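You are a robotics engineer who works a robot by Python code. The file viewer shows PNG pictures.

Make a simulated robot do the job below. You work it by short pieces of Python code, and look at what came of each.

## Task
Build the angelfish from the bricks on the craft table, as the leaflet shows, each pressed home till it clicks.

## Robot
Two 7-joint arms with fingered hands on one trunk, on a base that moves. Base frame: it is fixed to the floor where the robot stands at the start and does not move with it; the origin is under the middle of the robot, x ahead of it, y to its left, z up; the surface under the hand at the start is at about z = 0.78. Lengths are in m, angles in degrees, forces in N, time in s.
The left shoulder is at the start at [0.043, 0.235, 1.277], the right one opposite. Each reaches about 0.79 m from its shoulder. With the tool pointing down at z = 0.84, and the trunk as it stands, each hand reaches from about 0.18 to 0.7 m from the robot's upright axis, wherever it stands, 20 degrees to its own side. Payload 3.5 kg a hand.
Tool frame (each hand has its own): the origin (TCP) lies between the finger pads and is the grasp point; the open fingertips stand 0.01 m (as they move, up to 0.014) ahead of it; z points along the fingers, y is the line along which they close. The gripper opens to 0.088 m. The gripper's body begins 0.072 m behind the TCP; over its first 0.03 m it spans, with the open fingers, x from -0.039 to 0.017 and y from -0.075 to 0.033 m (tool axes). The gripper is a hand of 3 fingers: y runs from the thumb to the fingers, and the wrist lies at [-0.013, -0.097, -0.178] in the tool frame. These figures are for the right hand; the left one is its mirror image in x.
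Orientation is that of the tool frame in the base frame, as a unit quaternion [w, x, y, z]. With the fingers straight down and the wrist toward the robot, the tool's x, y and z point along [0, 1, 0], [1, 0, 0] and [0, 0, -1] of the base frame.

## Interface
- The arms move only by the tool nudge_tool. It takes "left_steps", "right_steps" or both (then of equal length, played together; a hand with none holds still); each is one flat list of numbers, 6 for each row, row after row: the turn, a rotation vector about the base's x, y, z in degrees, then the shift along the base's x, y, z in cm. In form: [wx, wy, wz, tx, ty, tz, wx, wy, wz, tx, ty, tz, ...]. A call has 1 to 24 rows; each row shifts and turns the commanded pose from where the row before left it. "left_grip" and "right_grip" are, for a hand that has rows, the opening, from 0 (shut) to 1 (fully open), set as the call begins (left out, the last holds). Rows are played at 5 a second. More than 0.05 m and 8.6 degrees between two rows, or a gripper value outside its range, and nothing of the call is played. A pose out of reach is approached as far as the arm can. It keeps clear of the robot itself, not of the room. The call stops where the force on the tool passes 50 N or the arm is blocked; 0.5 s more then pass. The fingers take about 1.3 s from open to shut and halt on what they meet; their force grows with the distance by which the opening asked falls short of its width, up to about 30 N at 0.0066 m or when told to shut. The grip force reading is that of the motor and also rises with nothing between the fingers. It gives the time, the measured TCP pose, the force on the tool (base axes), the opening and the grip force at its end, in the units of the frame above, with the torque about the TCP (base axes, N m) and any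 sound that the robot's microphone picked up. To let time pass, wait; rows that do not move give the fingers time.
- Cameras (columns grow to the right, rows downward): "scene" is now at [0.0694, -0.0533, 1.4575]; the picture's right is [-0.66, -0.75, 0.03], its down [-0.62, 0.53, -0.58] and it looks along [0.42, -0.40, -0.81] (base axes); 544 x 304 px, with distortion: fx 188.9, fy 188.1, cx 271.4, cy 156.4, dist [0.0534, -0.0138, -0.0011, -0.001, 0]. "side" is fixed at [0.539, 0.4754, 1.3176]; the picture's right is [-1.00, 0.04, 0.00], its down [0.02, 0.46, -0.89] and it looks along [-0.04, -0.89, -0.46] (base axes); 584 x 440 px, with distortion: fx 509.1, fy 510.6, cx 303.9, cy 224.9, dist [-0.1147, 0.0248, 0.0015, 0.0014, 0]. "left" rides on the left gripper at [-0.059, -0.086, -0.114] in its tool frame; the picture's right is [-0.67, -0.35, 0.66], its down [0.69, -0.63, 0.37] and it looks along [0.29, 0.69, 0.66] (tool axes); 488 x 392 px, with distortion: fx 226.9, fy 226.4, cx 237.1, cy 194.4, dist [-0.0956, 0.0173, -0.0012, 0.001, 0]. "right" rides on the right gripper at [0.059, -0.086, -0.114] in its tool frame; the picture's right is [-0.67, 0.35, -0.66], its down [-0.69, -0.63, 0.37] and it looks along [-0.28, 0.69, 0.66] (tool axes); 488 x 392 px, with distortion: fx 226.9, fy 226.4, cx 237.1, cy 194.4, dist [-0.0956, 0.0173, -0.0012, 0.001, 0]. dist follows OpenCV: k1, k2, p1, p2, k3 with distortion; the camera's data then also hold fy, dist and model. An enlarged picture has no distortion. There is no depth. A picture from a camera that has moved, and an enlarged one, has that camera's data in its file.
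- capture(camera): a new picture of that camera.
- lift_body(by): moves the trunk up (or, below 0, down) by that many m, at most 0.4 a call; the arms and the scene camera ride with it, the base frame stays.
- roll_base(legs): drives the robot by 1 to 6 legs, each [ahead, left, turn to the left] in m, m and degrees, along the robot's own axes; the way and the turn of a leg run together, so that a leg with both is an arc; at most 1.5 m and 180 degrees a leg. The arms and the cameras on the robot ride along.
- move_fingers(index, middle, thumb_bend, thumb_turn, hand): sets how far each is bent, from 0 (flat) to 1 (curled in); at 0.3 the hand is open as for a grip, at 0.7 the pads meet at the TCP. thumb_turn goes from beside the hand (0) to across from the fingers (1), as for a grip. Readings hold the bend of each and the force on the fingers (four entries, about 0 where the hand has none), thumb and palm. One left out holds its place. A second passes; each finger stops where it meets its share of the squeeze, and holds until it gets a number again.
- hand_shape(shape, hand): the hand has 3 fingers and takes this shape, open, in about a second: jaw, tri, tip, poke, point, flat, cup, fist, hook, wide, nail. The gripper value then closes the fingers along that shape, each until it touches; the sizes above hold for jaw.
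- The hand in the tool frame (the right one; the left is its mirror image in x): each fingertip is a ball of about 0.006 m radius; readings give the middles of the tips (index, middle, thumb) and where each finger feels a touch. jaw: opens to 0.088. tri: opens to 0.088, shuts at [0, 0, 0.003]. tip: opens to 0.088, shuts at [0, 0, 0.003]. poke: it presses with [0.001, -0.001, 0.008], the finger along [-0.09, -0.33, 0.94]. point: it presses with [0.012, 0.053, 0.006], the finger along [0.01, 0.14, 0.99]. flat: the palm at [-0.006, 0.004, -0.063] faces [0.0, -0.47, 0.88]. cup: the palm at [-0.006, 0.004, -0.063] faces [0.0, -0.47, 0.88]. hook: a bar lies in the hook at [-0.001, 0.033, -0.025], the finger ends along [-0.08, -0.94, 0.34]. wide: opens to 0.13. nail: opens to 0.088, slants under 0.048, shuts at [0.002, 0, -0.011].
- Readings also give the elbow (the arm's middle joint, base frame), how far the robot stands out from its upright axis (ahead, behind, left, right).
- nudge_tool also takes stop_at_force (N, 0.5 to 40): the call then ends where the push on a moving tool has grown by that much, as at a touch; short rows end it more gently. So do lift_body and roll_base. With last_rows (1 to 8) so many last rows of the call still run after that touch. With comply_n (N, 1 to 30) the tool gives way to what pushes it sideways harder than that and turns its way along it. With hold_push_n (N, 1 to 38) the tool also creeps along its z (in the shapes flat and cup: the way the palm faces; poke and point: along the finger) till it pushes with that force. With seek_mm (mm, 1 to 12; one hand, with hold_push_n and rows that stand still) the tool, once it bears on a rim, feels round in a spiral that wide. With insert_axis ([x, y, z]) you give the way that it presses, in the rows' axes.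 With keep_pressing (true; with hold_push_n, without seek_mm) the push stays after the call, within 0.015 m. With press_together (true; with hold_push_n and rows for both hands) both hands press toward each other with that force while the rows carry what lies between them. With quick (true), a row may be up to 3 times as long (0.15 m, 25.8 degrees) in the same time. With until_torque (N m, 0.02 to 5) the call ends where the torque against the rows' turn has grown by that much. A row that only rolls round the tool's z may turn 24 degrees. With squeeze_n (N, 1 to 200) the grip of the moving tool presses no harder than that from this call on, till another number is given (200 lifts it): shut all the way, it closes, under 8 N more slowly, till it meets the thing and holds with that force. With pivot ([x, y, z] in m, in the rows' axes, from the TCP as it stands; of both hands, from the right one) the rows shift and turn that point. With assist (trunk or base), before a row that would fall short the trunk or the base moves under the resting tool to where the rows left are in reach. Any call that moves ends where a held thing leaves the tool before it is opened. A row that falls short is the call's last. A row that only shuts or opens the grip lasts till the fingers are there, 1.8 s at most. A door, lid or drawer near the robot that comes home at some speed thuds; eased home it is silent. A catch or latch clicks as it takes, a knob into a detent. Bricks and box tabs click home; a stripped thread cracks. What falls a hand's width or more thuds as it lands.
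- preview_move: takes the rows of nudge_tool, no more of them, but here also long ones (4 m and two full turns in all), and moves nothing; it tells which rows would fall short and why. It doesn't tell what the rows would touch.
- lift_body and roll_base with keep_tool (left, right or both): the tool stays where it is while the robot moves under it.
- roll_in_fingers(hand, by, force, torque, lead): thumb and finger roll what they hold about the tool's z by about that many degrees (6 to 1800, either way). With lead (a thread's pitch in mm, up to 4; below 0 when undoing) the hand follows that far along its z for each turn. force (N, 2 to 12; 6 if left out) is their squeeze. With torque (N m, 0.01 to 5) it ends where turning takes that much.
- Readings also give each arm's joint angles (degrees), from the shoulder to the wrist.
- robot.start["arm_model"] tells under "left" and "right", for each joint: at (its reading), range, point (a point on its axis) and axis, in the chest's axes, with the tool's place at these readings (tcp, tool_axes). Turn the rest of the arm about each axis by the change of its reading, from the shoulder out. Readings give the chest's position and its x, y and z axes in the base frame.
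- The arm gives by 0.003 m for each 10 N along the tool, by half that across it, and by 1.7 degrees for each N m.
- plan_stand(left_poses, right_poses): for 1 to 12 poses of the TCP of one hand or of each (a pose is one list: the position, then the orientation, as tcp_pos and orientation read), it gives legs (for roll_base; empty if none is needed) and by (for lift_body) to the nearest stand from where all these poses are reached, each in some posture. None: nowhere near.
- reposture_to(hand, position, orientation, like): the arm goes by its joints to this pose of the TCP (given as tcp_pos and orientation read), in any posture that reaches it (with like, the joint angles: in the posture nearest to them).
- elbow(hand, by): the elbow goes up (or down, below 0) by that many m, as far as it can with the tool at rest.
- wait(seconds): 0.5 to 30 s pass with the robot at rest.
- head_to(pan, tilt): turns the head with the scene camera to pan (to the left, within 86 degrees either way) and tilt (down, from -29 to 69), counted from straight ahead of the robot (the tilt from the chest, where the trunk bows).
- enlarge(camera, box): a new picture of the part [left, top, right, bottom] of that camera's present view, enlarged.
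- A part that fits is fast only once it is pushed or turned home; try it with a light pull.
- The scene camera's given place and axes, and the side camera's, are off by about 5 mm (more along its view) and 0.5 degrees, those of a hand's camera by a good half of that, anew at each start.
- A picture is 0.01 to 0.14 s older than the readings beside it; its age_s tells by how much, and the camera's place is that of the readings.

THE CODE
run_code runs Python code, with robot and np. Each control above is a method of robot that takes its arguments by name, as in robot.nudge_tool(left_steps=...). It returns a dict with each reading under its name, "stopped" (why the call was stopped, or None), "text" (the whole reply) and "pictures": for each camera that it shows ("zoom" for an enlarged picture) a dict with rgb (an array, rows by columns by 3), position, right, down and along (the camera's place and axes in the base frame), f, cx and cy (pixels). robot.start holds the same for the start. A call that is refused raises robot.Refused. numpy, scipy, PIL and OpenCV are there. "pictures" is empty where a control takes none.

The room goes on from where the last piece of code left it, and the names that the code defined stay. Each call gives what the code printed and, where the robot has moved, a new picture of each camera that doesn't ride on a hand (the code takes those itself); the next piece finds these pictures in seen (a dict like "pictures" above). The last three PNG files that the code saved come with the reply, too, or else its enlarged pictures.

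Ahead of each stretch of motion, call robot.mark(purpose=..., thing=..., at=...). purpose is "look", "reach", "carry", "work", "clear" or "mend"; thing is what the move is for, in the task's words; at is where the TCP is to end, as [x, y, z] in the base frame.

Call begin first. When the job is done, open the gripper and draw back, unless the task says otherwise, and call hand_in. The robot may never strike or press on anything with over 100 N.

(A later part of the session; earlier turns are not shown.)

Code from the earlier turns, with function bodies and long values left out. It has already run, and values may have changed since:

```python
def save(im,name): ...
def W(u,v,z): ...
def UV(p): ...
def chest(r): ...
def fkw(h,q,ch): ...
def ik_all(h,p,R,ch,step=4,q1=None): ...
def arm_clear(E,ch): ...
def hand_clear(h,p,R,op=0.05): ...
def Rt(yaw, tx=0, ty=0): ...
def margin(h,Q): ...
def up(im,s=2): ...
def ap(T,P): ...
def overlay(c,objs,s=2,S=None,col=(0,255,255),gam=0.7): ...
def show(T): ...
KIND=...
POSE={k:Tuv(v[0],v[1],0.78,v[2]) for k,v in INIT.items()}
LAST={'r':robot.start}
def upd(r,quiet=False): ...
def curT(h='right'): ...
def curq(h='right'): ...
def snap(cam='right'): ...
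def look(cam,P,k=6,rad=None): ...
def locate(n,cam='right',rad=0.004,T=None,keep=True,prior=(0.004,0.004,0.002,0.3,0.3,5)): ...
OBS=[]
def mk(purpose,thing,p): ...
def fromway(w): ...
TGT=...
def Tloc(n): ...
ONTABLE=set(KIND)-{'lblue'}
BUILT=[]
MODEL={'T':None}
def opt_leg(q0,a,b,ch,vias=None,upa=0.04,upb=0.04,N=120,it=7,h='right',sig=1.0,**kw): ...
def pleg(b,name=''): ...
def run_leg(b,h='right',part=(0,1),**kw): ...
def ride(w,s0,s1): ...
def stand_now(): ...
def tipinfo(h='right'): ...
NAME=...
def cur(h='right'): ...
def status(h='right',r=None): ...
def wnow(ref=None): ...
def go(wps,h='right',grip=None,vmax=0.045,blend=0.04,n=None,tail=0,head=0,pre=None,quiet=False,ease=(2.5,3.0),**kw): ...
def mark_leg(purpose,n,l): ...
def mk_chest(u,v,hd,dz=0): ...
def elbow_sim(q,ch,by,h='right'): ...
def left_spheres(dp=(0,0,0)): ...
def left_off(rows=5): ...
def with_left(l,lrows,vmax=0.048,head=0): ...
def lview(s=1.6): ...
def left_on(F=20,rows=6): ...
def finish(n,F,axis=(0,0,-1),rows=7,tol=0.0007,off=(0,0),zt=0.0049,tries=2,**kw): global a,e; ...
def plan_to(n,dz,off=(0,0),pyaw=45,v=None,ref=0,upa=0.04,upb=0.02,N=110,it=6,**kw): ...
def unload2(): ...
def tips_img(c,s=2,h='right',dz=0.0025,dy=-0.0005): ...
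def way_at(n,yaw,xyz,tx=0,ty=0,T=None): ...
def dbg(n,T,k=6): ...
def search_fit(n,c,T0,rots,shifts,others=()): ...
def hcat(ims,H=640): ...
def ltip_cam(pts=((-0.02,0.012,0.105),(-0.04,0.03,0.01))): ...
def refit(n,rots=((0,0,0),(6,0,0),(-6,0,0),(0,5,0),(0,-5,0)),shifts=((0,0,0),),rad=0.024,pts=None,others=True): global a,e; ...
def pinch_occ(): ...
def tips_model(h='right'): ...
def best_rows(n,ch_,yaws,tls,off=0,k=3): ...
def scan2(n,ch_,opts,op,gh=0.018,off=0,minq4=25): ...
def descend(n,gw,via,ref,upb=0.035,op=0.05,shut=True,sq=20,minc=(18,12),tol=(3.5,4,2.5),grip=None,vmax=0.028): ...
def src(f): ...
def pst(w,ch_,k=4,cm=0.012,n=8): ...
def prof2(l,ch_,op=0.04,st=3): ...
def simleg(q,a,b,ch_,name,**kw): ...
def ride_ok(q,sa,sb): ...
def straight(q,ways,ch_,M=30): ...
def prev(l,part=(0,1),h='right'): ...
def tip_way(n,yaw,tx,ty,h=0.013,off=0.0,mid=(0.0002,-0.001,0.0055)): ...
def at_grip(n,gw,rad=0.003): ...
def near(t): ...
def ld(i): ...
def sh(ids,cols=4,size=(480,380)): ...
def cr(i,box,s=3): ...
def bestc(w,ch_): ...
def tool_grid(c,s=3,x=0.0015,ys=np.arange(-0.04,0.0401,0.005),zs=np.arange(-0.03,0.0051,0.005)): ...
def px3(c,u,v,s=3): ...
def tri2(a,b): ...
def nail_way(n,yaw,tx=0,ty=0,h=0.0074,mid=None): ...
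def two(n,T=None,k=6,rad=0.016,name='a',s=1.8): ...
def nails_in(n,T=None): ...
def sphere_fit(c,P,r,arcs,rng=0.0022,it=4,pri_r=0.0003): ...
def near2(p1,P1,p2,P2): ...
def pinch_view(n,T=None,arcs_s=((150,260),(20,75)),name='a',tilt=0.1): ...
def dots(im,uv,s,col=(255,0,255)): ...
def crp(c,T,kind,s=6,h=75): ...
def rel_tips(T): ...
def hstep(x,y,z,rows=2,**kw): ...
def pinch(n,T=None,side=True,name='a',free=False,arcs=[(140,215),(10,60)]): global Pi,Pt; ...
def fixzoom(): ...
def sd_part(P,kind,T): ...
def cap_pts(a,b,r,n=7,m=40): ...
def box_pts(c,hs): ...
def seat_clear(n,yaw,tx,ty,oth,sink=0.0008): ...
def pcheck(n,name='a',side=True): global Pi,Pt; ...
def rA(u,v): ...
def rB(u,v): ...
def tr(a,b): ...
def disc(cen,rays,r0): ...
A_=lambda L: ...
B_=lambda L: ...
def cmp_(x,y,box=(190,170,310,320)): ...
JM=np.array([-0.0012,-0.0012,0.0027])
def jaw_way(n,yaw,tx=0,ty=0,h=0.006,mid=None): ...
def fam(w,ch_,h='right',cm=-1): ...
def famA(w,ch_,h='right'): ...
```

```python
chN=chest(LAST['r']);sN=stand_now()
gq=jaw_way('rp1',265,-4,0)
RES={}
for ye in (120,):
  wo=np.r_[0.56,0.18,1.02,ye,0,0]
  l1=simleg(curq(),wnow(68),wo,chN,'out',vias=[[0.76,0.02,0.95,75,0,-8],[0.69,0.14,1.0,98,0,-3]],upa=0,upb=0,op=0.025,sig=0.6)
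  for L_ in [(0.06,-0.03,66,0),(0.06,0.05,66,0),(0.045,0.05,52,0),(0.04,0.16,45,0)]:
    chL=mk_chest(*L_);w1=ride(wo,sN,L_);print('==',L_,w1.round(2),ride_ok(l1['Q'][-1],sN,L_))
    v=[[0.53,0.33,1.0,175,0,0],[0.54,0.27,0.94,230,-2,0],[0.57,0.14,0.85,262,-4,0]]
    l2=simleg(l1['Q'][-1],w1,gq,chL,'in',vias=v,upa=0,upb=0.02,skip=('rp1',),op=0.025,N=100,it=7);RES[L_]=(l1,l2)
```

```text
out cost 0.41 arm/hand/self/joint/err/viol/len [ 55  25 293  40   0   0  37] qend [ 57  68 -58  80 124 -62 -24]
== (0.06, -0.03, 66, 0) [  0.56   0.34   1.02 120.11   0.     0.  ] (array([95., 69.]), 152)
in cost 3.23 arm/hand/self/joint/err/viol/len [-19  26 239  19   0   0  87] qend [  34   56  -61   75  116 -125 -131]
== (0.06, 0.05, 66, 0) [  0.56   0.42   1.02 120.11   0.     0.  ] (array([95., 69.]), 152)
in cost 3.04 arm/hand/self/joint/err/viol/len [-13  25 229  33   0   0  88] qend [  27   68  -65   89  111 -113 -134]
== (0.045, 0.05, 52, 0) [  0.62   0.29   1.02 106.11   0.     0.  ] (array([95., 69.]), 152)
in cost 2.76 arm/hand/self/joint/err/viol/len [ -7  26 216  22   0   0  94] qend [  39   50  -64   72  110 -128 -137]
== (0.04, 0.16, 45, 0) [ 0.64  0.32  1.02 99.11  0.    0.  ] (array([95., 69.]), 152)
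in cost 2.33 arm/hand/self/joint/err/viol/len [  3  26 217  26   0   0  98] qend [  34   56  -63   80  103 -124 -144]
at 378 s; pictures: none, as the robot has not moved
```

```python
for where in ('now','out'):
    q0=curq()
    if where=='now': q0=elbow_sim(q0,chN,0.2);print('raised',q0.round(),UV(fkw('right',q0,chN)[2][3]).round(3))
    l1=simleg(q0,wnow(68),wo,chN,'out',vias=[[0.76,0.02,0.95,75,0,-8],[0.69,0.14,1.0,98,0,-3]],upa=0,upb=0,op=0.025,sig=0.6)
    q1=l1['Q'][-1]
    if where=='out': q1=elbow_sim(q1,chN,0.2);print('raised',q1.round(),UV(fkw('right',q1,chN)[2][3]).round(3))
    for L_ in [(0.06,-0.03,66,0),(0.06,0.07,66,0),(0.04,0.16,45,0)]:
        chL=mk_chest(*L_);w1=ride(wo,sN,L_);print('==',L_,w1.round(2))
        v=[[0.53,0.33,1.0,175,0,0],[0.54,0.27,0.94,230,-2,0],[0.57,0.14,0.85,262,-4,0]]
        l2=simleg(q1,w1,gq,chL,'in',vias=v,upa=0,upb=0.02,skip=('rp1',),op=0.025,N=100,it=7);RES[(where,L_)]=(l1,l2)
```

```text
raised [  70.   90. -127.   85.  -63.  -10.  170.] [ 0.593 -0.274  1.307]
out cost 1.12 arm/hand/self/joint/err/viol/len [ 59  26 284   2   0   0  38] qend [  84   71 -102   81  -52   42  114]
== (0.06, -0.03, 66, 0) [  0.56   0.34   1.02 120.11   0.     0.  ]
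in cost 1.44 arm/hand/self/joint/err/viol/len [ 23  26 237  22   1   0  85] qend [  69   54 -125   75  -92   81  -18]
== (0.06, 0.07, 66, 0) [  0.56   0.44   1.02 120.11   0.     0.  ]
in cost 0.98 arm/hand/self/joint/err/viol/len [ 34  26 213  18   1   0  85] qend [  67   66 -129   91  -99   71   -9]
== (0.04, 0.16, 45, 0) [ 0.64  0.32  1.02 99.11  0.    0.  ]
in cost 1.04 arm/hand/self/joint/err/viol/len [ 35  26 253  18   1   0  97] qend [  72   53 -129   80 -104   78  -23]
out cost 0.41 arm/hand/self/joint/err/viol/len [ 57  26 293  40   0   0  37] qend [ 57  68 -58  80 124 -62 -24]
raised [  92.   69. -115.   80.  162.  -38.  -54.] [ 0.571 -0.144  1.338]
== (0.06, -0.03, 66, 0) [  0.56   0.34   1.02 120.11   0.     0.  ]
in cost 2.49 arm/hand/self/joint/err/viol/len [ 15  27 219   2   1   1  89] qend [  65   56 -117   75  131  -86 -149]
== (0.06, 0.07, 66, 0) [  0.56   0.44   1.02 120.11   0.     0.  ]
in cost 1.71 arm/hand/self/joint/err/viol/len [ 35  25 192   2   1   0  93] qend [  67   66 -130   91  120  -70 -150]
== (0.04, 0.16, 45, 0) [ 0.64  0.32  1.02 99.11  0.    0.  ]
in cost 2.08 arm/hand/self/joint/err/viol/len [ 27  26 193   2   0   0  99] qend [  67   55 -120   80  116  -85 -156]
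at 378 s; pictures: none, as the robot has not moved
```

```python
out=[]
for st in [tuple(sN[:3])+(0,),(0.06,-0.08,66,0)]:
  ch_=mk_chest(*st);out=[]
  for yaw in range(-60,200,20):
    for tx in (-30,-15,0,15,30):
        for ty in (-45,-30,-15,0,10,20,30,45):
            w=jaw_way('rp1',yaw,tx,ty,h=0.008);hc=hand_clear('right',*fromway(w),op=0.02)
            if hc.min()<0.015: continue
            Q,E=ik_all('right',*fromway(w),ch_,step=6)
            if not len(Q): continue
            c_,s_=arm_clear(E,ch_);m=margin('right',Q);ok=(m>10)&(s_>0.015)&(Q[:,3]>25)&(Q[:,2]<0)
            if ok.any():
                k=np.where(ok,c_,-1).argmax()
                if c_[k]>0.012: out.append((round(min(c_[k],hc.min())*1000),yaw,tx,ty,round(c_[k]*1000),Q[k].round().astype(int).tolist()))
  print(np.round(st,2))
  for o in sorted(out,key=lambda o:abs(o[2])+abs(o[3])-o[0]*0.7)[:14]: print('  ',o)
```

```text
[ 0.06 -0.19 65.89  0.  ]
   (25, -20, 0, -30, 45, [67, 24, -120, 31, 124, -99, 134])
   (16, -20, 15, -30, 16, [67, 31, -115, 35, 127, -91, 120])
   (22, 20, 15, -45, 50, [67, 29, -114, 47, 100, -92, 100])
   (16, 20, 30, -30, 16, [73, 36, -125, 50, 122, -69, 80])
   (35, 20, 30, -45, 41, [67, 24, -120, 31, 120, -87, 74])
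   (18, 40, 30, -45, 41, [67, 33, -111, 54, 95, -84, 75])
[ 0.06 -0.08 66.    0.  ]
   (21, -60, -15, 0, 62, [73, 39, -131, 71, 123, -93, -158])
   (42, -60, -15, -15, 47, [67, 39, -122, 56, -112, 105, -60])
   (20, -60, 0, -15, 26, [73, 48, -128, 70, -96, 81, -52])
   (39, -40, 0, -30, 43, [73, 40, -133, 61, 136, -87, 150])
   (54, -20, 0, -45, 57, [67, 35, -125, 52, 128, -103, 138])
   (52, -40, -15, -30, 60, [67, 33, -127, 50, -114, 108, -83])
   (28, -60, -30, 0, 63, [67, 28, -131, 53, 135, -114, -154])
   (49, -60, -30, -15, 61, [61, 22, -129, 29, -119, 126, -79])
   (26, -40, -15, -15, 64, [73, 38, -132, 70, -116, 94, -54])
   (25, -20, 0, -30, 50, [73, 43, -129, 73, 114, -86, 151])
   (19, -60, 0, -30, 19, [67, 42, -125, 50, 148, -98, 158])
   (39, -40, 0, -45, 39, [61, 31, -120, 30, 145, -115, 140])
   (59, -20, -15, -45, 61, [61, 28, -117, 43, 124, -122, 155])
   (36, 0, 0, -45, 70, [73, 34, -134, 68, 113, -92, 137])
at 378 s; pictures: none, as the robot has not moved
```

```python
POSE['rp2']=[o for o in OBS if o[0]=='rp2'][-2][2];print(show(POSE['rp2']))
for yaw in (95,105,115):
    g2=jaw_way('rp2',yaw,-1,0,h=0.0068+0.012)
    l=simleg(curq(),wnow(68),g2,chN,'rp2 %d'%yaw,vias=[[0.74,-0.13,0.87,(68+yaw)/2,-2,-5],[0.70,-0.19,0.84,yaw-4,-1,0]],upa=0,upb=0.02,skip=('rp2',),op=0.025,N=100,it=6,sig=0.6)
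    q,i_=straight(l['Q'][-1],[g2,g2-[0,0,0.012,0,0,0]],chN);print('   at the table',i_,q.round())
def jaw_pts(al=42):
    s,c=np.sin(np.radians(al)),np.cos(np.radians(al));out={}
    for k,(b,sg,r_,L) in dict(index=([7.3,10.3,0],1,5.7,13),middle=([-7.3,10.3,0],1,5.7,13),thumb=([2.2,-13.1,0],-1,6.3,16)).items():
        b=np.array(b,float);d=np.array([0,sg*s,c]);n_=np.array([0,sg*c,-s]);nail=[b+[x,0,0]-d*t+n_*(r_+0.5) for x in(-3,0,3) for t in(3.5,1,-2)]
        out[k]=np.vstack([cap_pts(b,b+d*L,r_),nail,cap_pts(b+d*L-[1.5,0,0],b+d*L+[1.5,0,0],r_,2)])/1000
    return out
JP=jaw_pts();print({k:round(v[:,2].min()*1000,1) for k,v in JP.items()})
def min_height(n,yaw,oth,hb=0.007,tx=0):
    """lowest bottom height of the held plate over its seat; balls hb above its bottom"""
    Tm=MODEL['T'];Tt=Tm@Tloc(n);R=Rt(yaw,tx,0)@np.diag([1,1,-1.]);out=[]
    for k,P in JP.items():
        for z in np.arange(0,0.016,0.00025):
            Pw=(P+[0,0,hb])@R.T+ap(Tt,[0,0,z])
            if min(sd_part(Pw,KIND[m],Tm@Tloc(m)).min() for m in ['blkSA','orS']+oth)>-0.0002: break
        out.append(float(round(z*1000,1)))
    return out
print('first row2 normal',[(y,min_height('rp1',y,[])) for y in (16,26,36,46)])
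print('first row3 normal',[(y,min_height('rp2',y,[])) for y in (16,26,36,46,56)])
print('second row3 flipped',[(y,min_height('rp2',y,['rp1'],0.006)) for y in (226,232,238,246)])
print('second row2 normal',[(y,min_height('rp1',y,['rp2'],0.006)) for y in (26,34,40,46)])
```

```text
u 0.6790 v -0.2065 z 0.7796 yaw -2.85 tilt(0.01,-0.01)
rp2 95 cost 0.61 arm/hand/self/joint/err/viol/len [ 28  25 330  36   1   0  21] qend [  33   88 -110   74   35   44   18]
   at the table [22, 31, 329, 37, 0] [  32.   85. -110.   72.   36.   45.   18.]
rp2 105 cost 0.34 arm/hand/self/joint/err/viol/len [ 35  32 328  35   1   0  24] qend [  34   86 -111   69   23   51   19]
   at the table [30, 41, 326, 36, 0] [  33.   83. -111.   67.   24.   52.   18.]
rp2 115 cost 0.38 arm/hand/self/joint/err/viol/len [ 40  28 329  48   0   0  29] qend [ 27  85 -99  64   4  56  23]
   at the table [33, 37, 326, 48, 0] [ 27.  82. -98.  61.   5.  57.  22.]
{'index': np.float64(-6.7), 'middle': np.float64(-6.7), 'thumb': np.float64(-7.2)}
first row2 normal [(16, [4.0, 0.0, 7.0]), (26, [4.0, 0.0, 3.8]), (36, [4.8, 0.0, 0.0]), (46, [8.2, 0.0, 0.0])]
first row3 normal [(16, [0.0, 0.0, 10.2]), (26, [0.0, 0.0, 8.5]), (36, [2.8, 0.0, 4.5]), (46, [5.0, 0.0, 4.2]), (56, [7.0, 0.0, 4.2])]
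second row3 flipped [(226, [7.2, 9.2, 0.0]), (232, [7.0, 11.2, 0.0]), (238, [3.3, 11.2, 0.0]), (246, [0.2, 11.2, 0.0])]
second row2 normal [(26, [11.2, 0.5, 4.8]), (34, [11.2, 3.8, 0.0]), (40, [11.2, 7.0, 0.0]), (46, [9.2, 7.2, 0.0])]
at 378 s; pictures: none, as the robot has not moved
```

```python
import inspect
status();tipinfo()
cs=snap('scene');cd=snap('side');cr=snap('right')
save(up(cs['rgb'],2),'a');save(up(cd['rgb'],2),'b');save(up(cr['rgb'],2),'c')
for n in ['rp1','rp2','grey','grB','grA']: print(n,show(POSE[n]),TGT[n],KIND[n])
print(ONTABLE,BUILT)
```

```text
t 378.4 stopped stopped in row 7 (right hand): the held thing left the tool; the commanded pose is now the measured one | uvz [ 0.7702 -0.0689  0.8977] yaw 68.5 z-axis [ 0.193 -0.03  -0.981] read [ 0.7701 -0.0681  0.8974] F [-0.7  0.8 -0.7] w 0.0001 gf 6.0
   q [20.5, 91.4, -59.8, 84.7, 68.1, -10.5, 23.0] elbow [ 0.585 -0.338  1.258]
   t 378.4 tips [[0.0027, 0.0049, -0.01], [-0.0065, -0.0017, -0.0491], [0.0022, -0.0054, -0.0121]] ff [0.1, 0.0, 0.1, 0.0, 0.0, 0.0] w 0.0001 gf 6.0
rp1 u 0.5744 v 0.0763 z 0.7819 yaw 0.90 tilt(-0.05,0.24) (6, 2, 6) ('rplate', 1, 1)
rp2 u 0.6790 v -0.2065 z 0.7796 yaw -2.85 tilt(0.01,-0.01) (6, 3, 6) ('rplate', 1, 1)
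grey u 0.7349 v -0.2191 z 0.7803 yaw -33.86 tilt(-0.21,-0.08) (8.5, 0.5, 0) ('slope', 2, 2)
grB u 0.6995 v -0.5971 z 0.7797 yaw 0.00 tilt(-0.02,0.08) (0, 0, 0) ('round', 1, 1)
grA u 0.3422 v -0.5416 z 0.7794 yaw -5.46 tilt(0.00,0.00) (0, 0, 1) ('round', 1, 1)
{'rp2', 'grB', 'rp1', 'grA', 'grey'} ['lblue', 'whiteB', 'blk6', 'whiteA', 'orA', 'blk3', 'orB', 'red4', 'redS', 'wh3', 'orS', 'redP', 'blkSA', 'blk2', 'blkSB']
at 378 s; pictures: a.png, b.png, c.png
```

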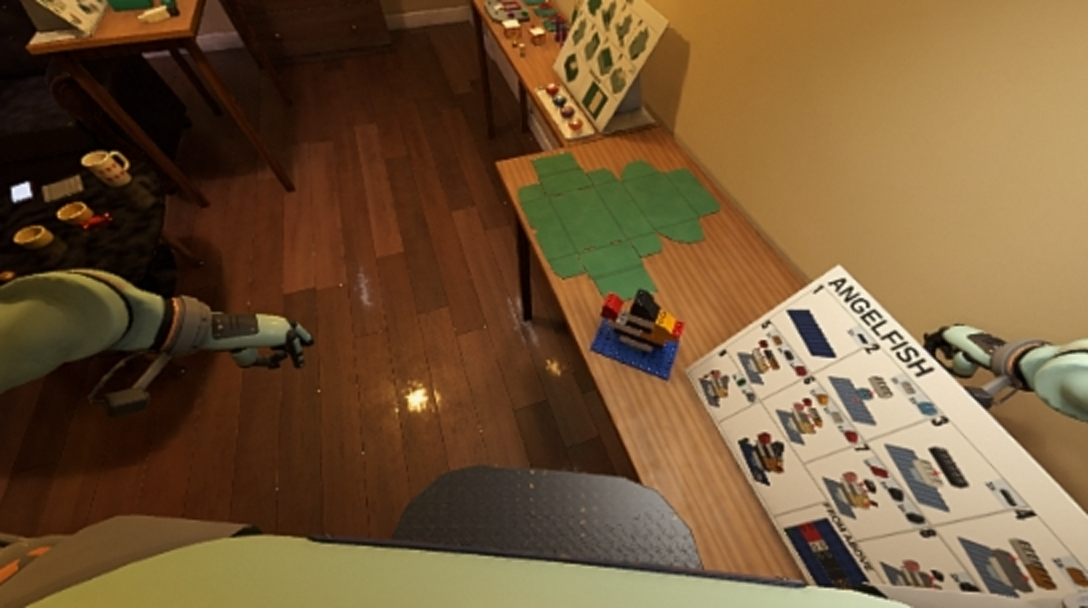

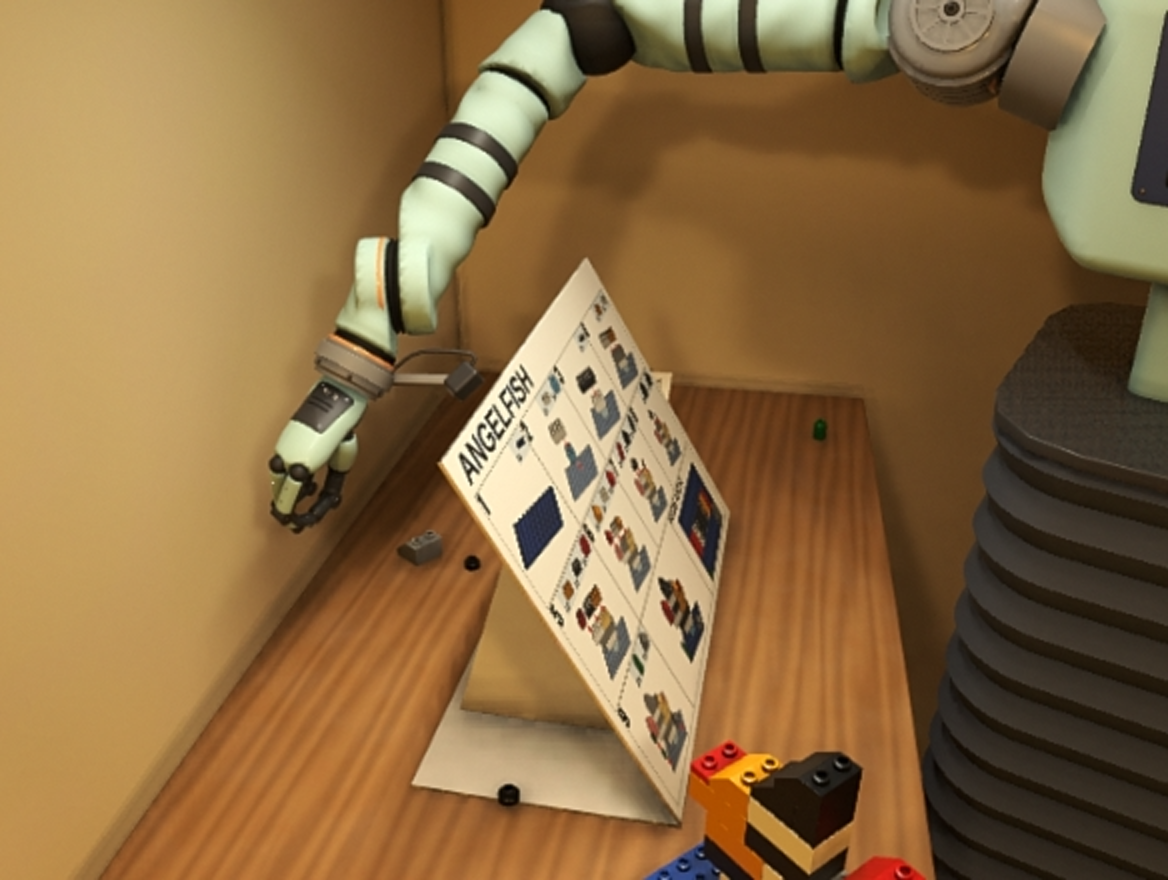

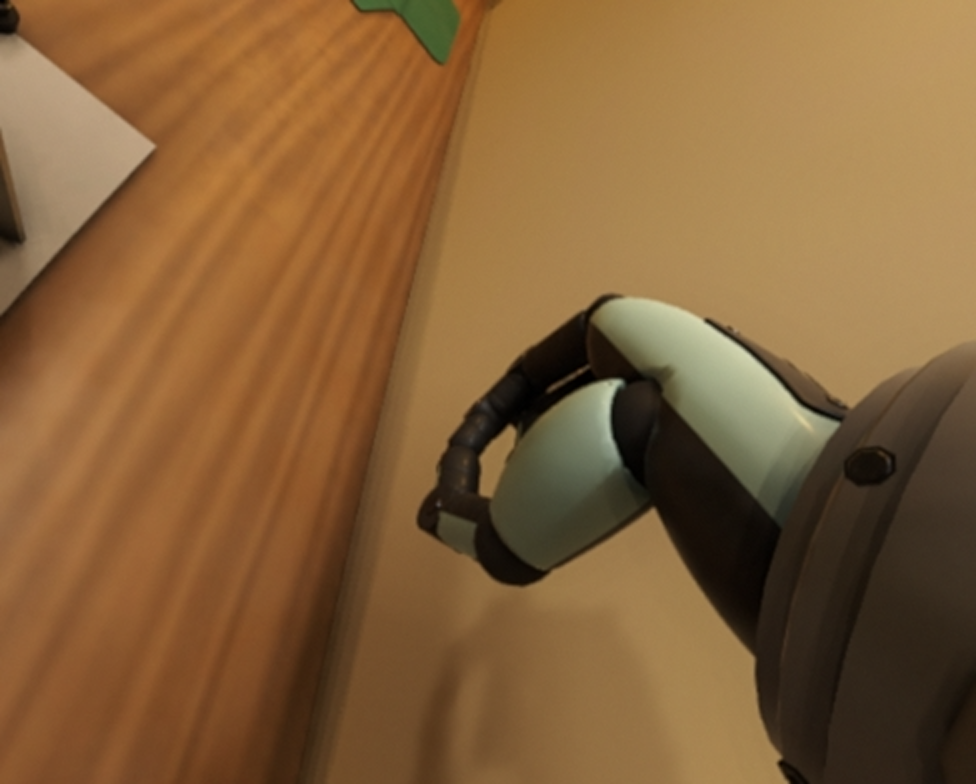

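```python
z1=robot.enlarge(camera='scene',box=[440,250,530,304])['pictures']['zoom']
z2=robot.enlarge(camera='scene',box=[340,170,430,250])['pictures']['zoom']
z3=robot.enlarge(camera='scene',box=[375,245,460,304])['pictures']['zoom']
save(up(z1['rgb'],2),'a');save(up(z2['rgb'],2),'b');save(up(z3['rgb'],2),'c')
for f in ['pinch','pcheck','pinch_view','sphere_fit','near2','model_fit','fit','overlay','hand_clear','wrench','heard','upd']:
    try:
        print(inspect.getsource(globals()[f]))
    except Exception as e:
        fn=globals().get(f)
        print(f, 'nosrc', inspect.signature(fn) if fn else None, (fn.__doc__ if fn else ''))
```

```text
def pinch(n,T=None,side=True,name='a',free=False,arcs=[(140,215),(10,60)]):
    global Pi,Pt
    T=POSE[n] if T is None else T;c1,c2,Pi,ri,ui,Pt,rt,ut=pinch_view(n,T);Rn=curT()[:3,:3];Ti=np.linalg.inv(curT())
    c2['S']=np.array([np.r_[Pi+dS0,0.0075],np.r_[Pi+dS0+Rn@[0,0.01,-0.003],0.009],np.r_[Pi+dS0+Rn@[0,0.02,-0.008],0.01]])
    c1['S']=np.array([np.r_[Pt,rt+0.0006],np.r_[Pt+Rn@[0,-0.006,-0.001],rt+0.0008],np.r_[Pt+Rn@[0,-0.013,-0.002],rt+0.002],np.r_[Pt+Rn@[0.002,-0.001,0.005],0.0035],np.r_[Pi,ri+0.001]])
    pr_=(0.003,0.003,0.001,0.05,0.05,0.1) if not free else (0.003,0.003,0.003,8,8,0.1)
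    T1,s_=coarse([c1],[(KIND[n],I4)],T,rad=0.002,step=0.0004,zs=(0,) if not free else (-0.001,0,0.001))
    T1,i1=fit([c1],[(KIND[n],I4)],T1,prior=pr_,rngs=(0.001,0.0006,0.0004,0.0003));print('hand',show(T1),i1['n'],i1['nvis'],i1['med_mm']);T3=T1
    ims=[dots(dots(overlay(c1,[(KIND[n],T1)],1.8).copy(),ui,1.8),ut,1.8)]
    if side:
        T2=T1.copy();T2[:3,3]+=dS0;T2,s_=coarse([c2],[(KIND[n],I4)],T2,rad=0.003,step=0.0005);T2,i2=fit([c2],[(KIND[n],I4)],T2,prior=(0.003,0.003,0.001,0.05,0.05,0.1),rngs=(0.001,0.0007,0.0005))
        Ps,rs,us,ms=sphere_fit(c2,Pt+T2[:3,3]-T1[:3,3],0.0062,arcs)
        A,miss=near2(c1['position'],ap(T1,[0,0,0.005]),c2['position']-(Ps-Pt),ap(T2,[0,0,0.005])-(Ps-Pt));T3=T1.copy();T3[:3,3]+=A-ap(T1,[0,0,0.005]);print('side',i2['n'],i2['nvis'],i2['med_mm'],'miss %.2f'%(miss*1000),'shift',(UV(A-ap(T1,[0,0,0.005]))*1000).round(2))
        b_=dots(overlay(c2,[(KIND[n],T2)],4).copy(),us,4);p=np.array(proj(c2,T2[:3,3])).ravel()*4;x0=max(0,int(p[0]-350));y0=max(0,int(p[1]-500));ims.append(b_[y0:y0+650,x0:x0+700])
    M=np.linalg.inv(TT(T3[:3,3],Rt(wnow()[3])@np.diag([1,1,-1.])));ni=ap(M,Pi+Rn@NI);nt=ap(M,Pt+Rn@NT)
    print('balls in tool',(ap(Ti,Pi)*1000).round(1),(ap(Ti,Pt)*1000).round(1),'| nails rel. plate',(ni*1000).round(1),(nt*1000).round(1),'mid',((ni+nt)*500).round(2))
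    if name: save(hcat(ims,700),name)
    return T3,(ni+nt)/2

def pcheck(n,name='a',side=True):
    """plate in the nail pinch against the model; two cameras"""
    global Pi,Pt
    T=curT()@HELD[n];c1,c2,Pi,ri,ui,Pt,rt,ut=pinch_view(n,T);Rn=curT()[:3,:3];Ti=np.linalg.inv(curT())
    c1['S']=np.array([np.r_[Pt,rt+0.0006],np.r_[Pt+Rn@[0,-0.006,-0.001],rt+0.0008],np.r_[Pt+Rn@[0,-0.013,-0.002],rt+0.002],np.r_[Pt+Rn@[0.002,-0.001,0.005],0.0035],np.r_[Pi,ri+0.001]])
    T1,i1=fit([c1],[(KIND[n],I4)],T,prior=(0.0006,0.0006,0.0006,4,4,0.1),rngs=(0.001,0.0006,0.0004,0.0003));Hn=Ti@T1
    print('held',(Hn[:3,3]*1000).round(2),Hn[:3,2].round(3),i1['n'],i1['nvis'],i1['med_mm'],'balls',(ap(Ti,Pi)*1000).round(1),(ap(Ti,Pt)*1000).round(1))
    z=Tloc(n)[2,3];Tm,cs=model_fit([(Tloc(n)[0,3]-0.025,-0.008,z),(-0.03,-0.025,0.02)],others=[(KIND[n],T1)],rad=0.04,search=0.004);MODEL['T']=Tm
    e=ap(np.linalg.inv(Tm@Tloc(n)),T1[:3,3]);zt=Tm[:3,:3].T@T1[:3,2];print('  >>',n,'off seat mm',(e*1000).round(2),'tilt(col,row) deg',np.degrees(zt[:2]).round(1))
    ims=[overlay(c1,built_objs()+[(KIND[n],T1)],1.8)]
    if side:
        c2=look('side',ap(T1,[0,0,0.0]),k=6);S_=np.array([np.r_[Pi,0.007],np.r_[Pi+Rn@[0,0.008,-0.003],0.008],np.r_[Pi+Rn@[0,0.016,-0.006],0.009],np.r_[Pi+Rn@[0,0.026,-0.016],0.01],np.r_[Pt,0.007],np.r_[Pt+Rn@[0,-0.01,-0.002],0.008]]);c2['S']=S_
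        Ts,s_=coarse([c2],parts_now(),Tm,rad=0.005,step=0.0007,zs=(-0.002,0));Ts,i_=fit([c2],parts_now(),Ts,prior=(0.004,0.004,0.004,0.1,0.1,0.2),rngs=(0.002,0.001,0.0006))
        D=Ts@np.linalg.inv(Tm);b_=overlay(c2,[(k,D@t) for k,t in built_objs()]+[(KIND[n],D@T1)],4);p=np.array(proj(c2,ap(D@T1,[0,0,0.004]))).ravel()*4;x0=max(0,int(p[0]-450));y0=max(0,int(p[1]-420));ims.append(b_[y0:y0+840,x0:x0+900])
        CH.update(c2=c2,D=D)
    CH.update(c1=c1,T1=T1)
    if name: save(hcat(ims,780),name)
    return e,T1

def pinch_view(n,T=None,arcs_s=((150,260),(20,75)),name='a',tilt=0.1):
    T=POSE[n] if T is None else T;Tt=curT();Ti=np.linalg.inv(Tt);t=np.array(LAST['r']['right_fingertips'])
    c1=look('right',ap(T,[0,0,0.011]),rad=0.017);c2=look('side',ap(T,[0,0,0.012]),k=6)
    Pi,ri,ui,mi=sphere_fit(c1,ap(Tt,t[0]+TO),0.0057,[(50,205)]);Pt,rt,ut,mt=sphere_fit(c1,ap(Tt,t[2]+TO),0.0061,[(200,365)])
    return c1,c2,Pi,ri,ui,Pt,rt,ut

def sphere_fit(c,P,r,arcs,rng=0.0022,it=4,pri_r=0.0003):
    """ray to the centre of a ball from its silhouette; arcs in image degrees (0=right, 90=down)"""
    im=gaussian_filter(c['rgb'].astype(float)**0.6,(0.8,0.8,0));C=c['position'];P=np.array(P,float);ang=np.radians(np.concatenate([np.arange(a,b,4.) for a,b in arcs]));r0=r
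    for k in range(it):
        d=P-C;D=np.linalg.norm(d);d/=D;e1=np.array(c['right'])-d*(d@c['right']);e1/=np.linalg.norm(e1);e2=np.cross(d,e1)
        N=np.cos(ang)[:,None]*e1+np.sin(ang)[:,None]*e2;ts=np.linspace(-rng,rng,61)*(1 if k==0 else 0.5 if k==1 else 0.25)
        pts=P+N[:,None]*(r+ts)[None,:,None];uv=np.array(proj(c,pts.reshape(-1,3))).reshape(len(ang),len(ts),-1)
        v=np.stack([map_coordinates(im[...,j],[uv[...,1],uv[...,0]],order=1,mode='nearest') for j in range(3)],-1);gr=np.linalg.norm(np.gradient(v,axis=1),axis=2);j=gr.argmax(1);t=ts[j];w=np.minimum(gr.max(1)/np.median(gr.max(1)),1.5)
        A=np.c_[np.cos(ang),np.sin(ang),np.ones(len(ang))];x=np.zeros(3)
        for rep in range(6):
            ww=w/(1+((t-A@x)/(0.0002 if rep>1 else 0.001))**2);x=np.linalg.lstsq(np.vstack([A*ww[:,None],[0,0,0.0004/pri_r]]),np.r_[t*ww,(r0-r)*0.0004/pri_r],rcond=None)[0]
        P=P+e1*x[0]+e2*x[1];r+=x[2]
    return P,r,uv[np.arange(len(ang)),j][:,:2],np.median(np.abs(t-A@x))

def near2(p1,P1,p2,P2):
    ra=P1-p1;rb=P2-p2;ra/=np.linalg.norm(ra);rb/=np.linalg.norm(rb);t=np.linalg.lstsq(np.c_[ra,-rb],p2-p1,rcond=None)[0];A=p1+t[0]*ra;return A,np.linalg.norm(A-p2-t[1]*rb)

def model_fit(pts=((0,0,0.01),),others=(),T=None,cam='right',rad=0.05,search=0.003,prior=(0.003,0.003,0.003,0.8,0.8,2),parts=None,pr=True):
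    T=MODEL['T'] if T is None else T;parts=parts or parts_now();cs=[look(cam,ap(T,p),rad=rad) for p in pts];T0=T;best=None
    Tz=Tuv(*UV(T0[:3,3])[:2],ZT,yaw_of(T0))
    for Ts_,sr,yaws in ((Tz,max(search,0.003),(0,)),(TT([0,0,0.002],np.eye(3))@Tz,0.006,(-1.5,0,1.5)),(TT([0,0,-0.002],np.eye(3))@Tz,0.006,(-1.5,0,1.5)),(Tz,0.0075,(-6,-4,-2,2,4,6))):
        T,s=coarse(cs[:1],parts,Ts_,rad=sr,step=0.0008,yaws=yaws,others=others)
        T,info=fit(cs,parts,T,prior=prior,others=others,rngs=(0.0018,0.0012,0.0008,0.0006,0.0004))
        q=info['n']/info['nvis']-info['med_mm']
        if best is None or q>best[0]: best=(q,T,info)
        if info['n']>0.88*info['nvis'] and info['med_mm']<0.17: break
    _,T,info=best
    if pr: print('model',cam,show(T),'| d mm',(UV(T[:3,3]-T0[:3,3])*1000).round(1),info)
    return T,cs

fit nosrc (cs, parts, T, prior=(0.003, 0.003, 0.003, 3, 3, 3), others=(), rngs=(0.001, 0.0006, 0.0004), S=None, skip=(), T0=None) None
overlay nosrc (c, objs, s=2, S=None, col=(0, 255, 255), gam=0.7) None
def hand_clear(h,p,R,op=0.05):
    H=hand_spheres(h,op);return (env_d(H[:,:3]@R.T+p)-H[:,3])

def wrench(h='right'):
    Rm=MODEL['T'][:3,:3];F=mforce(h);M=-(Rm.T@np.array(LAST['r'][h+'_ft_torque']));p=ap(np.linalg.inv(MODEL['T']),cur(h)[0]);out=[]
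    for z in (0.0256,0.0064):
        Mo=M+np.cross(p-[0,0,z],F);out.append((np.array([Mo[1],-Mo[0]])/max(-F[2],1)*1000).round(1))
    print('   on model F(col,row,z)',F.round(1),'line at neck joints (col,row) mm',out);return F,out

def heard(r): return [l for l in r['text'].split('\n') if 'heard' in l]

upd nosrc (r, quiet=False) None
at 378 s; pictures: a.png, b.png, c.png
```

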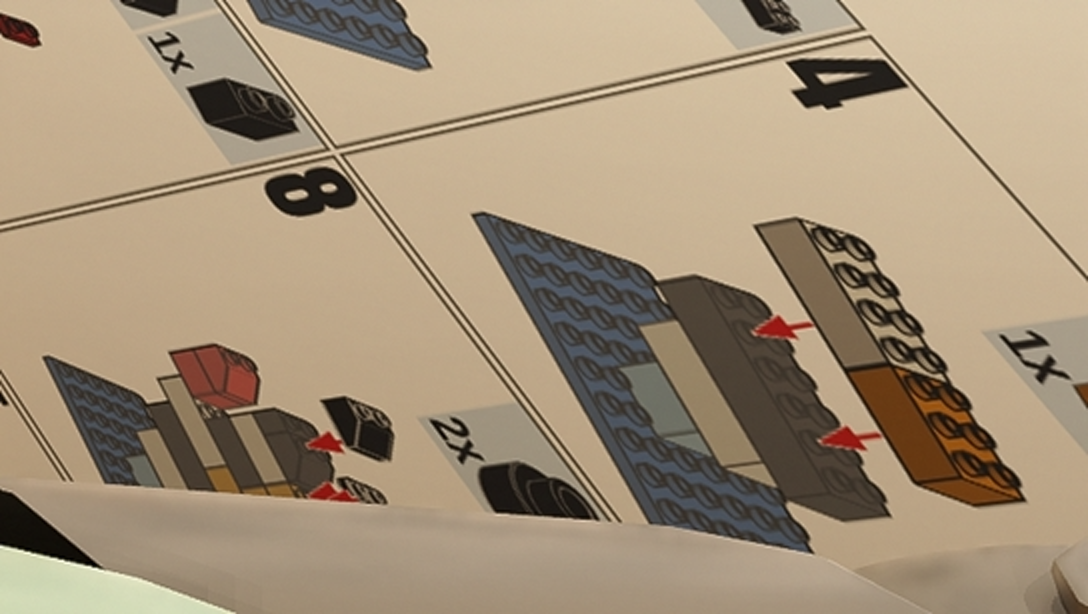

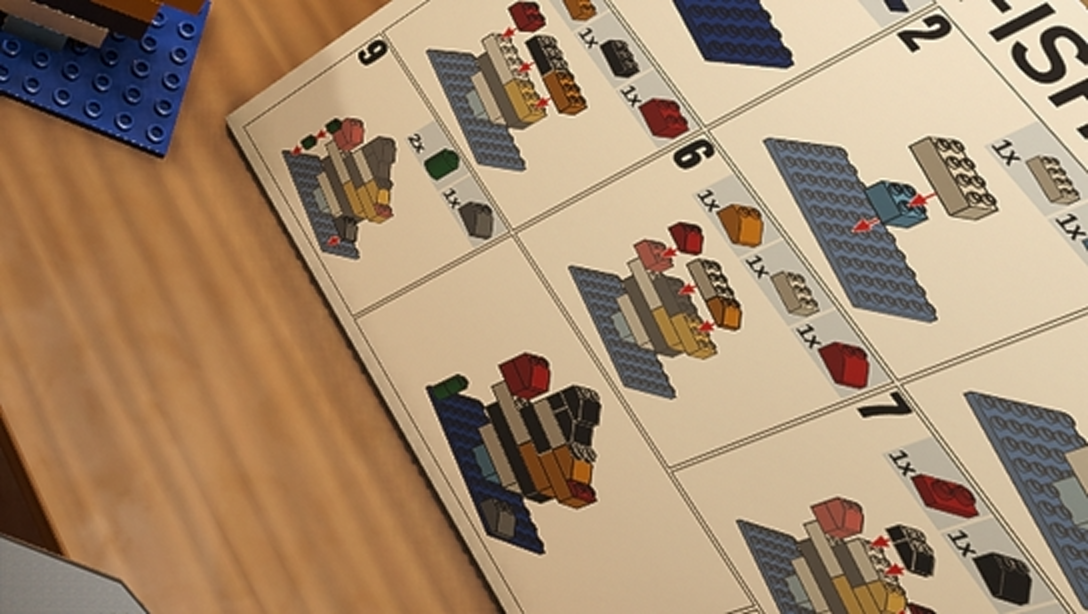

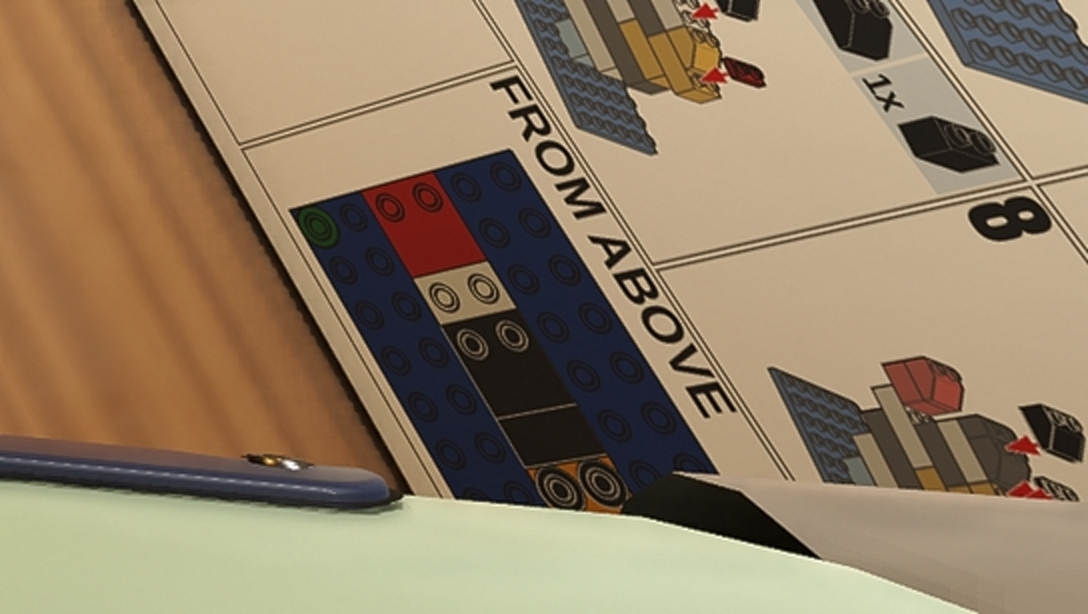

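```python
p,R=cur()
for op in (0.088,0.05,0.02): print(op,(hand_clear('right',p,R,op).min()*1000).round(1))
tips=np.array([[0.005,0.049,0.002],[-0.009,0.05,0.003],[0,-0.05,0.001],[-0.024,0.062,-0.02],[0.02,0.062,-0.02]])
print(np.array([UV(ap(curT(),t)) for t in tips]).round(4))
for n in ['rp2']:
    T,c=locate(n,cam='side',keep=False)
gw=jaw_way('rp2',105,-1,0,0.0068+0.016);print(gw.round(4))
ch=chest(LAST['r'])
l=opt_leg(curq(),wnow(),gw,ch,vias=[[0.74,-0.13,0.87,86,-2,-5],[0.70,-0.19,0.84,101,-1,0]],upa=0,upb=0.015,skip=('rp2',),N=110,it=6,op=0.025,endm=0.01,sig=0.6);pleg(l);prof2(l,ch,0.025)
print(list(JP.keys()),[np.round(v.min(0)*1000,1) for v in JP.values()],[np.round(v.max(0)*1000,1) for v in JP.values()])
```

```text
0.088 19.2
0.05 26.1
0.02 27.9
[[ 0.784  -0.0216  0.8969]
 [ 0.7973 -0.0258  0.8987]
 [ 0.7521 -0.1154  0.8945]
 [ 0.8109 -0.0195  0.9246]
 [ 0.7709 -0.0033  0.9162]]
rp2 side u 0.6773 v -0.2049 z 0.7796 yaw -0.85 tilt(-0.01,0.00) | d mm [-1.7  1.5  0. ] {'n': 65, 'nvis': 67, 'med_mm': 0.162, 'sd': array([0.76, 2.28, 1.56, 0.3 , 0.29, 5.  ])}
[  0.6775  -0.2057   0.8051 105.      -1.       0.    ]
 cost 0.32 arm/hand/self/joint/err/viol/len [ 37  28 329  36   1   0  23] qend [  34   87 -110   70   22   50   19]
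0 [  0.77  -0.07   0.9   68.47  -2.5  -10.98] [ 22  91 -62  84  70 -10  21] 59 39 334 56
3 [  0.76  -0.08   0.89  70.01  -2.63 -10.63] [ 22  92 -64  85  72  -7  17] 56 45 334 55
6 [  0.76  -0.08   0.89  71.92  -2.76 -10.15] [ 26  93 -72  85  76  -1  11] 53 46 334 54
9 [ 0.75 -0.09  0.88 74.22 -2.9  -9.52] [ 37  94 -89  86  71   7  14] 50 44 332 53
12 [ 0.74 -0.1   0.87 76.82 -3.03 -8.76] [ 39  95 -94  86  64  12  18] 48 39 332 52
15 [ 0.73 -0.12  0.87 79.63 -3.13 -7.87] [ 40  95 -98  86  57  17  20] 48 35 332 49
18 [ 0.72 -0.13  0.86 82.59 -3.2  -6.88] [  40   95 -101   85   51   22   22] 48 32 332 46
21 [ 0.72 -0.14  0.86 85.64 -3.22 -5.81] [  39   95 -103   84   46   26   23] 48 29 332 44
24 [ 0.71 -0.15  0.85 88.72 -3.2  -4.7 ] [  39   94 -105   83   41   31   23] 48 28 332 42
27 [ 0.7  -0.16  0.85 91.75 -3.12 -3.6 ] [  38   94 -106   81   36   35   23] 47 28 332 41
30 [ 0.69 -0.17  0.84 94.69 -2.97 -2.54] [  38   93 -107   80   32   40   23] 47 29 332 40
33 [ 0.69 -0.18  0.84 97.47 -2.74 -1.61] [  37   92 -109   78   29   43   23] 47 29 332 38
36 [  0.68  -0.19   0.83 100.06  -2.4   -0.85] [  37   91 -109   76   26   46   22] 46 30 332 38
39 [  0.68  -0.2    0.82 102.38  -1.9   -0.32] [  36   90 -110   74   24   48   21] 45 34 332 37
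42 [  0.68  -0.2    0.82 104.35  -1.24  -0.06] [  35   88 -110   72   22   50   20] 42 40 330 37
45 [  0.68  -0.21   0.81 105.    -1.     0.  ] [  34   87 -110   70   22   50   19] 37 41 329 37
['index', 'middle', 'thumb'] [array([ 0.1,  4.6, -6.7]), array([-14.5,   4.6,  -6.7]), array([ -5.6, -30.1,  -7.2])] [array([14.4, 24.7, 15.3]), array([-0.2, 24.7, 15.3]), array([ 9.9, -6.8, 18.1])]
at 378 s; pictures: 1364_zoom.png
```

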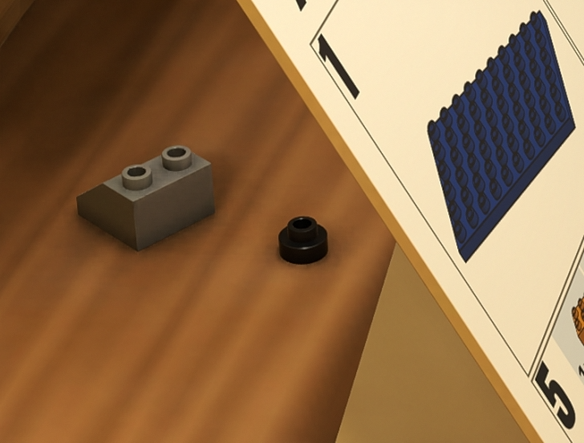

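```python
mark_leg('reach','rp2',l)
r=upd(robot.hand_shape(shape='jaw',hand='right'));status('right',r);tipinfo()
r=run_leg(l,grip=0.25,vmax=0.035,squeeze_n=3)
tipinfo()
T,c=locate('rp2',rad=0.003,prior=(0.004,0.004,0.002,0.1,0.1,0.1))
pt=ap(np.linalg.inv(curT()),T[:3,3])*1000;print('in tool',pt.round(1))
c2=look('side',ap(T,[0,0,0.015]),k=6)
save(hcat([overlay(c,[(KIND['rp2'],T)],1.6),up(c2['rgb'],1.5)],650),'a')
```

```text
t 379.3 stopped None | uvz [ 0.77   -0.0686  0.8972] yaw 68.5 z-axis [ 0.193 -0.031 -0.981] read [ 0.7698 -0.068   0.897 ] F [ 0.5 -0.1  0.7] w 0.0792 gf 0.1
   q [20.5, 91.3, -59.8, 84.7, 68.1, -10.4, 23.1] elbow [ 0.584 -0.336  1.26 ]
   >> stops so far: 1
   t 379.3 tips [[0.0036, 0.0478, 0.004], [-0.0091, 0.0452, 0.0049], [0.0004, -0.0475, 0.0014]] ff [0.0, 0.0, 0.0, 0.0, 0.0, 0.0] w 0.0792 gf 0.1
t 381.8 stopped None | uvz [ 0.6767 -0.2054  0.8049] yaw 105.1 z-axis [-0.004  0.018 -1.   ] read [ 0.6767 -0.2059  0.8046] F [ 0.1 -0.7 -0.4] w 0.0232 gf 0.1
   q [30.4, 86.6, -104.7, 70.3, 19.6, 48.9, 21.1] elbow [ 0.585 -0.323  1.239]
   >> stops so far: 1
   rows 10 err mm [-0.8  0.3 -0.2] deg [ 0.05 -0.05  0.07]
   t 381.8 tips [[0.0049, 0.0173, 0.003], [-0.0092, 0.0164, 0.0028], [-0.0006, -0.0165, 0.002]] ff [0.0, 0.0, 0.1, 0.0, 0.0, 0.0] w 0.0232 gf 0.1
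rp2 right u 0.6785 v -0.2069 z 0.7798 yaw -4.85 tilt(0.01,-0.01) | d mm [-0.5 -0.4  0.2] {'n': 37, 'nvis': 37, 'med_mm': 0.091, 'sd': array([0.23, 1.19, 1.52, 0.1 , 0.1 , 0.1 ])}
in tool [-1.3 -2.4 25.1]
at 382 s; pictures: scene, side, a.png
```

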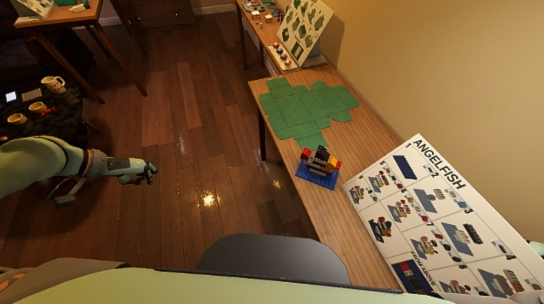

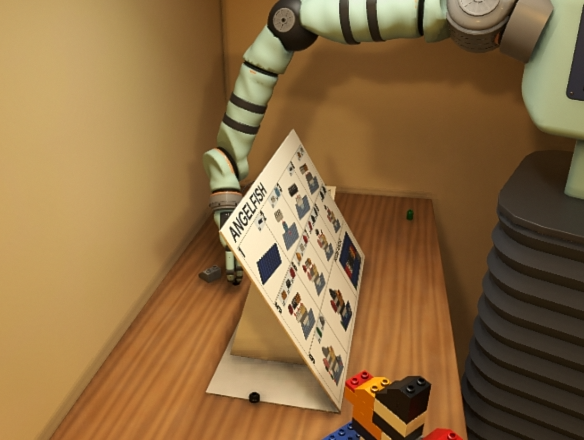

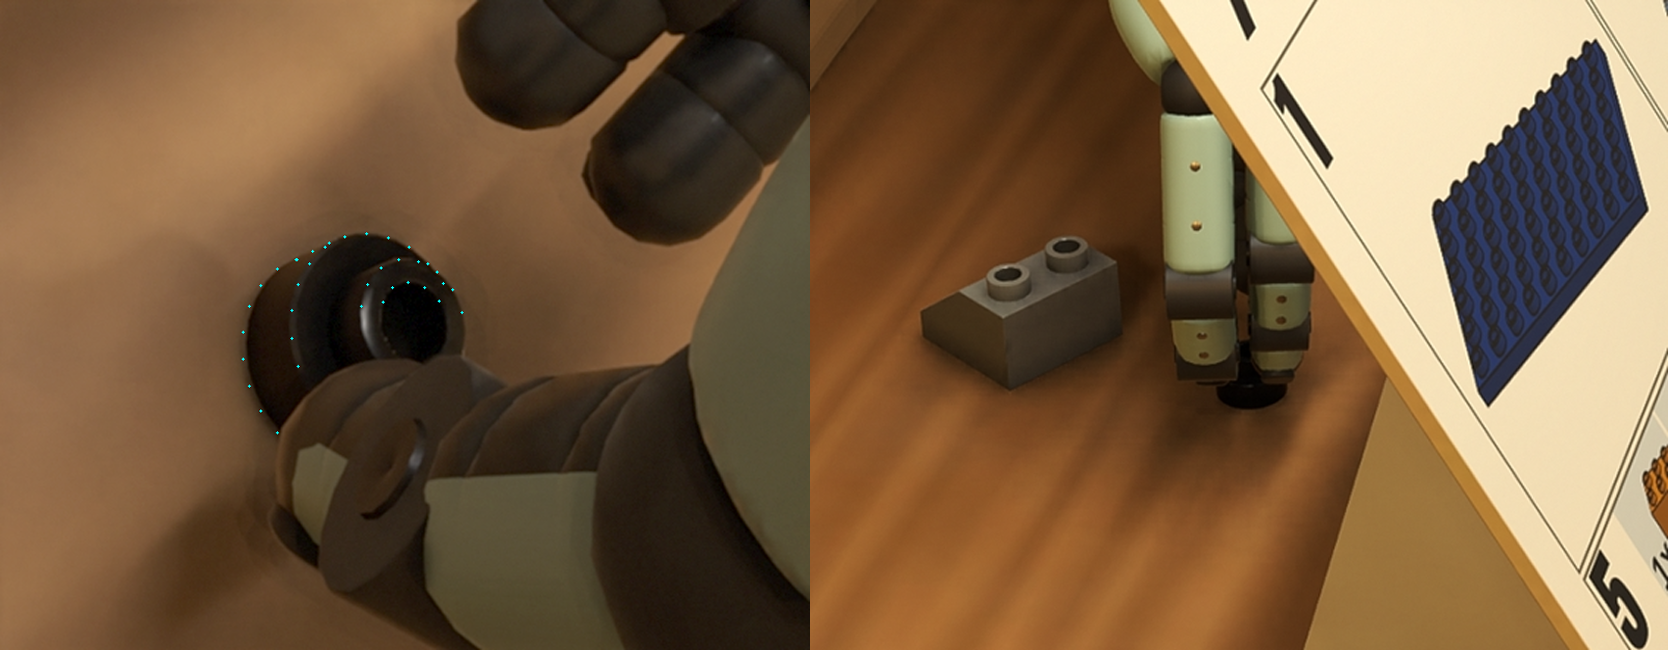

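```python
POSE['rp2']=T
gw=jaw_way('rp2',105,-1,0,0.0074,mid=(-0.0012,-0.0006,0.0027));mk('reach',NAME['rp2'],W(*gw[:3]))
r=go([fromway(gw)],n=4)
r=upd(robot.nudge_tool(right_steps=[0]*6*4,hold_push_n=2,insert_axis=[0,0,-1]));status('right',r);tipinfo();print(LAST['r'].get('right_mean force'))
T,c=locate('rp2',rad=0.002,prior=(0.003,0.003,0.001,0.1,0.1,0.1))
pt=ap(np.linalg.inv(curT()),T[:3,3])*1000;print('in tool',pt.round(1))
c2=look('side',ap(T,[0,0,0.012]),k=6)
save(hcat([overlay(c,[(KIND['rp2'],T)],1.6),up(c2['rgb'],1.5)],650),'a')
```

```text
t 383.0 stopped None | uvz [ 0.6765 -0.2069  0.7919] yaw 105.0 z-axis [-0.002  0.018 -1.   ] read [ 0.6771 -0.207   0.7891] F [0.2 0.5 1.5] w 0.0232 gf 0.1
   q [28.8, 84.0, -104.1, 67.3, 20.3, 49.7, 20.3] elbow [ 0.586 -0.321  1.224]
   >> stops so far: 1
   rows 4 err mm [-0.7 -0.3  2. ] deg [ 0.06 -0.13 -0.  ]
t 384.0 stopped None | uvz [ 0.6766 -0.2065  0.7921] yaw 105.0 z-axis [-0.002  0.017 -1.   ] read [ 0.6773 -0.2065  0.7893] F [-0.5 -0.8  2. ] w 0.0225 gf 0.1
   q [28.9, 84.0, -104.2, 67.3, 20.3, 49.6, 20.4] elbow [ 0.588 -0.324  1.224]
   >> stops so far: 1
   t 384.0 tips [[0.0049, 0.0173, 0.003], [-0.0092, 0.0164, 0.0028], [0.0003, -0.0183, 0.003]] ff [0.0, 0.0, 0.0, 0.0, 1.8, 0.1] w 0.0225 gf 0.1
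[-0.26, 0.41, 2.02]
rp2 right u 0.6787 v -0.2067 z 0.7799 yaw -6.85 tilt(0.01,-0.01) | d mm [0.3 0.2 0.1] {'n': 49, 'nvis': 50, 'med_mm': 0.118, 'sd': array([0.16, 0.74, 0.83, 0.1 , 0.1 , 0.1 ])}
in tool [-2.  -1.  12.2]
at 384 s; pictures: scene, side, a.png
```

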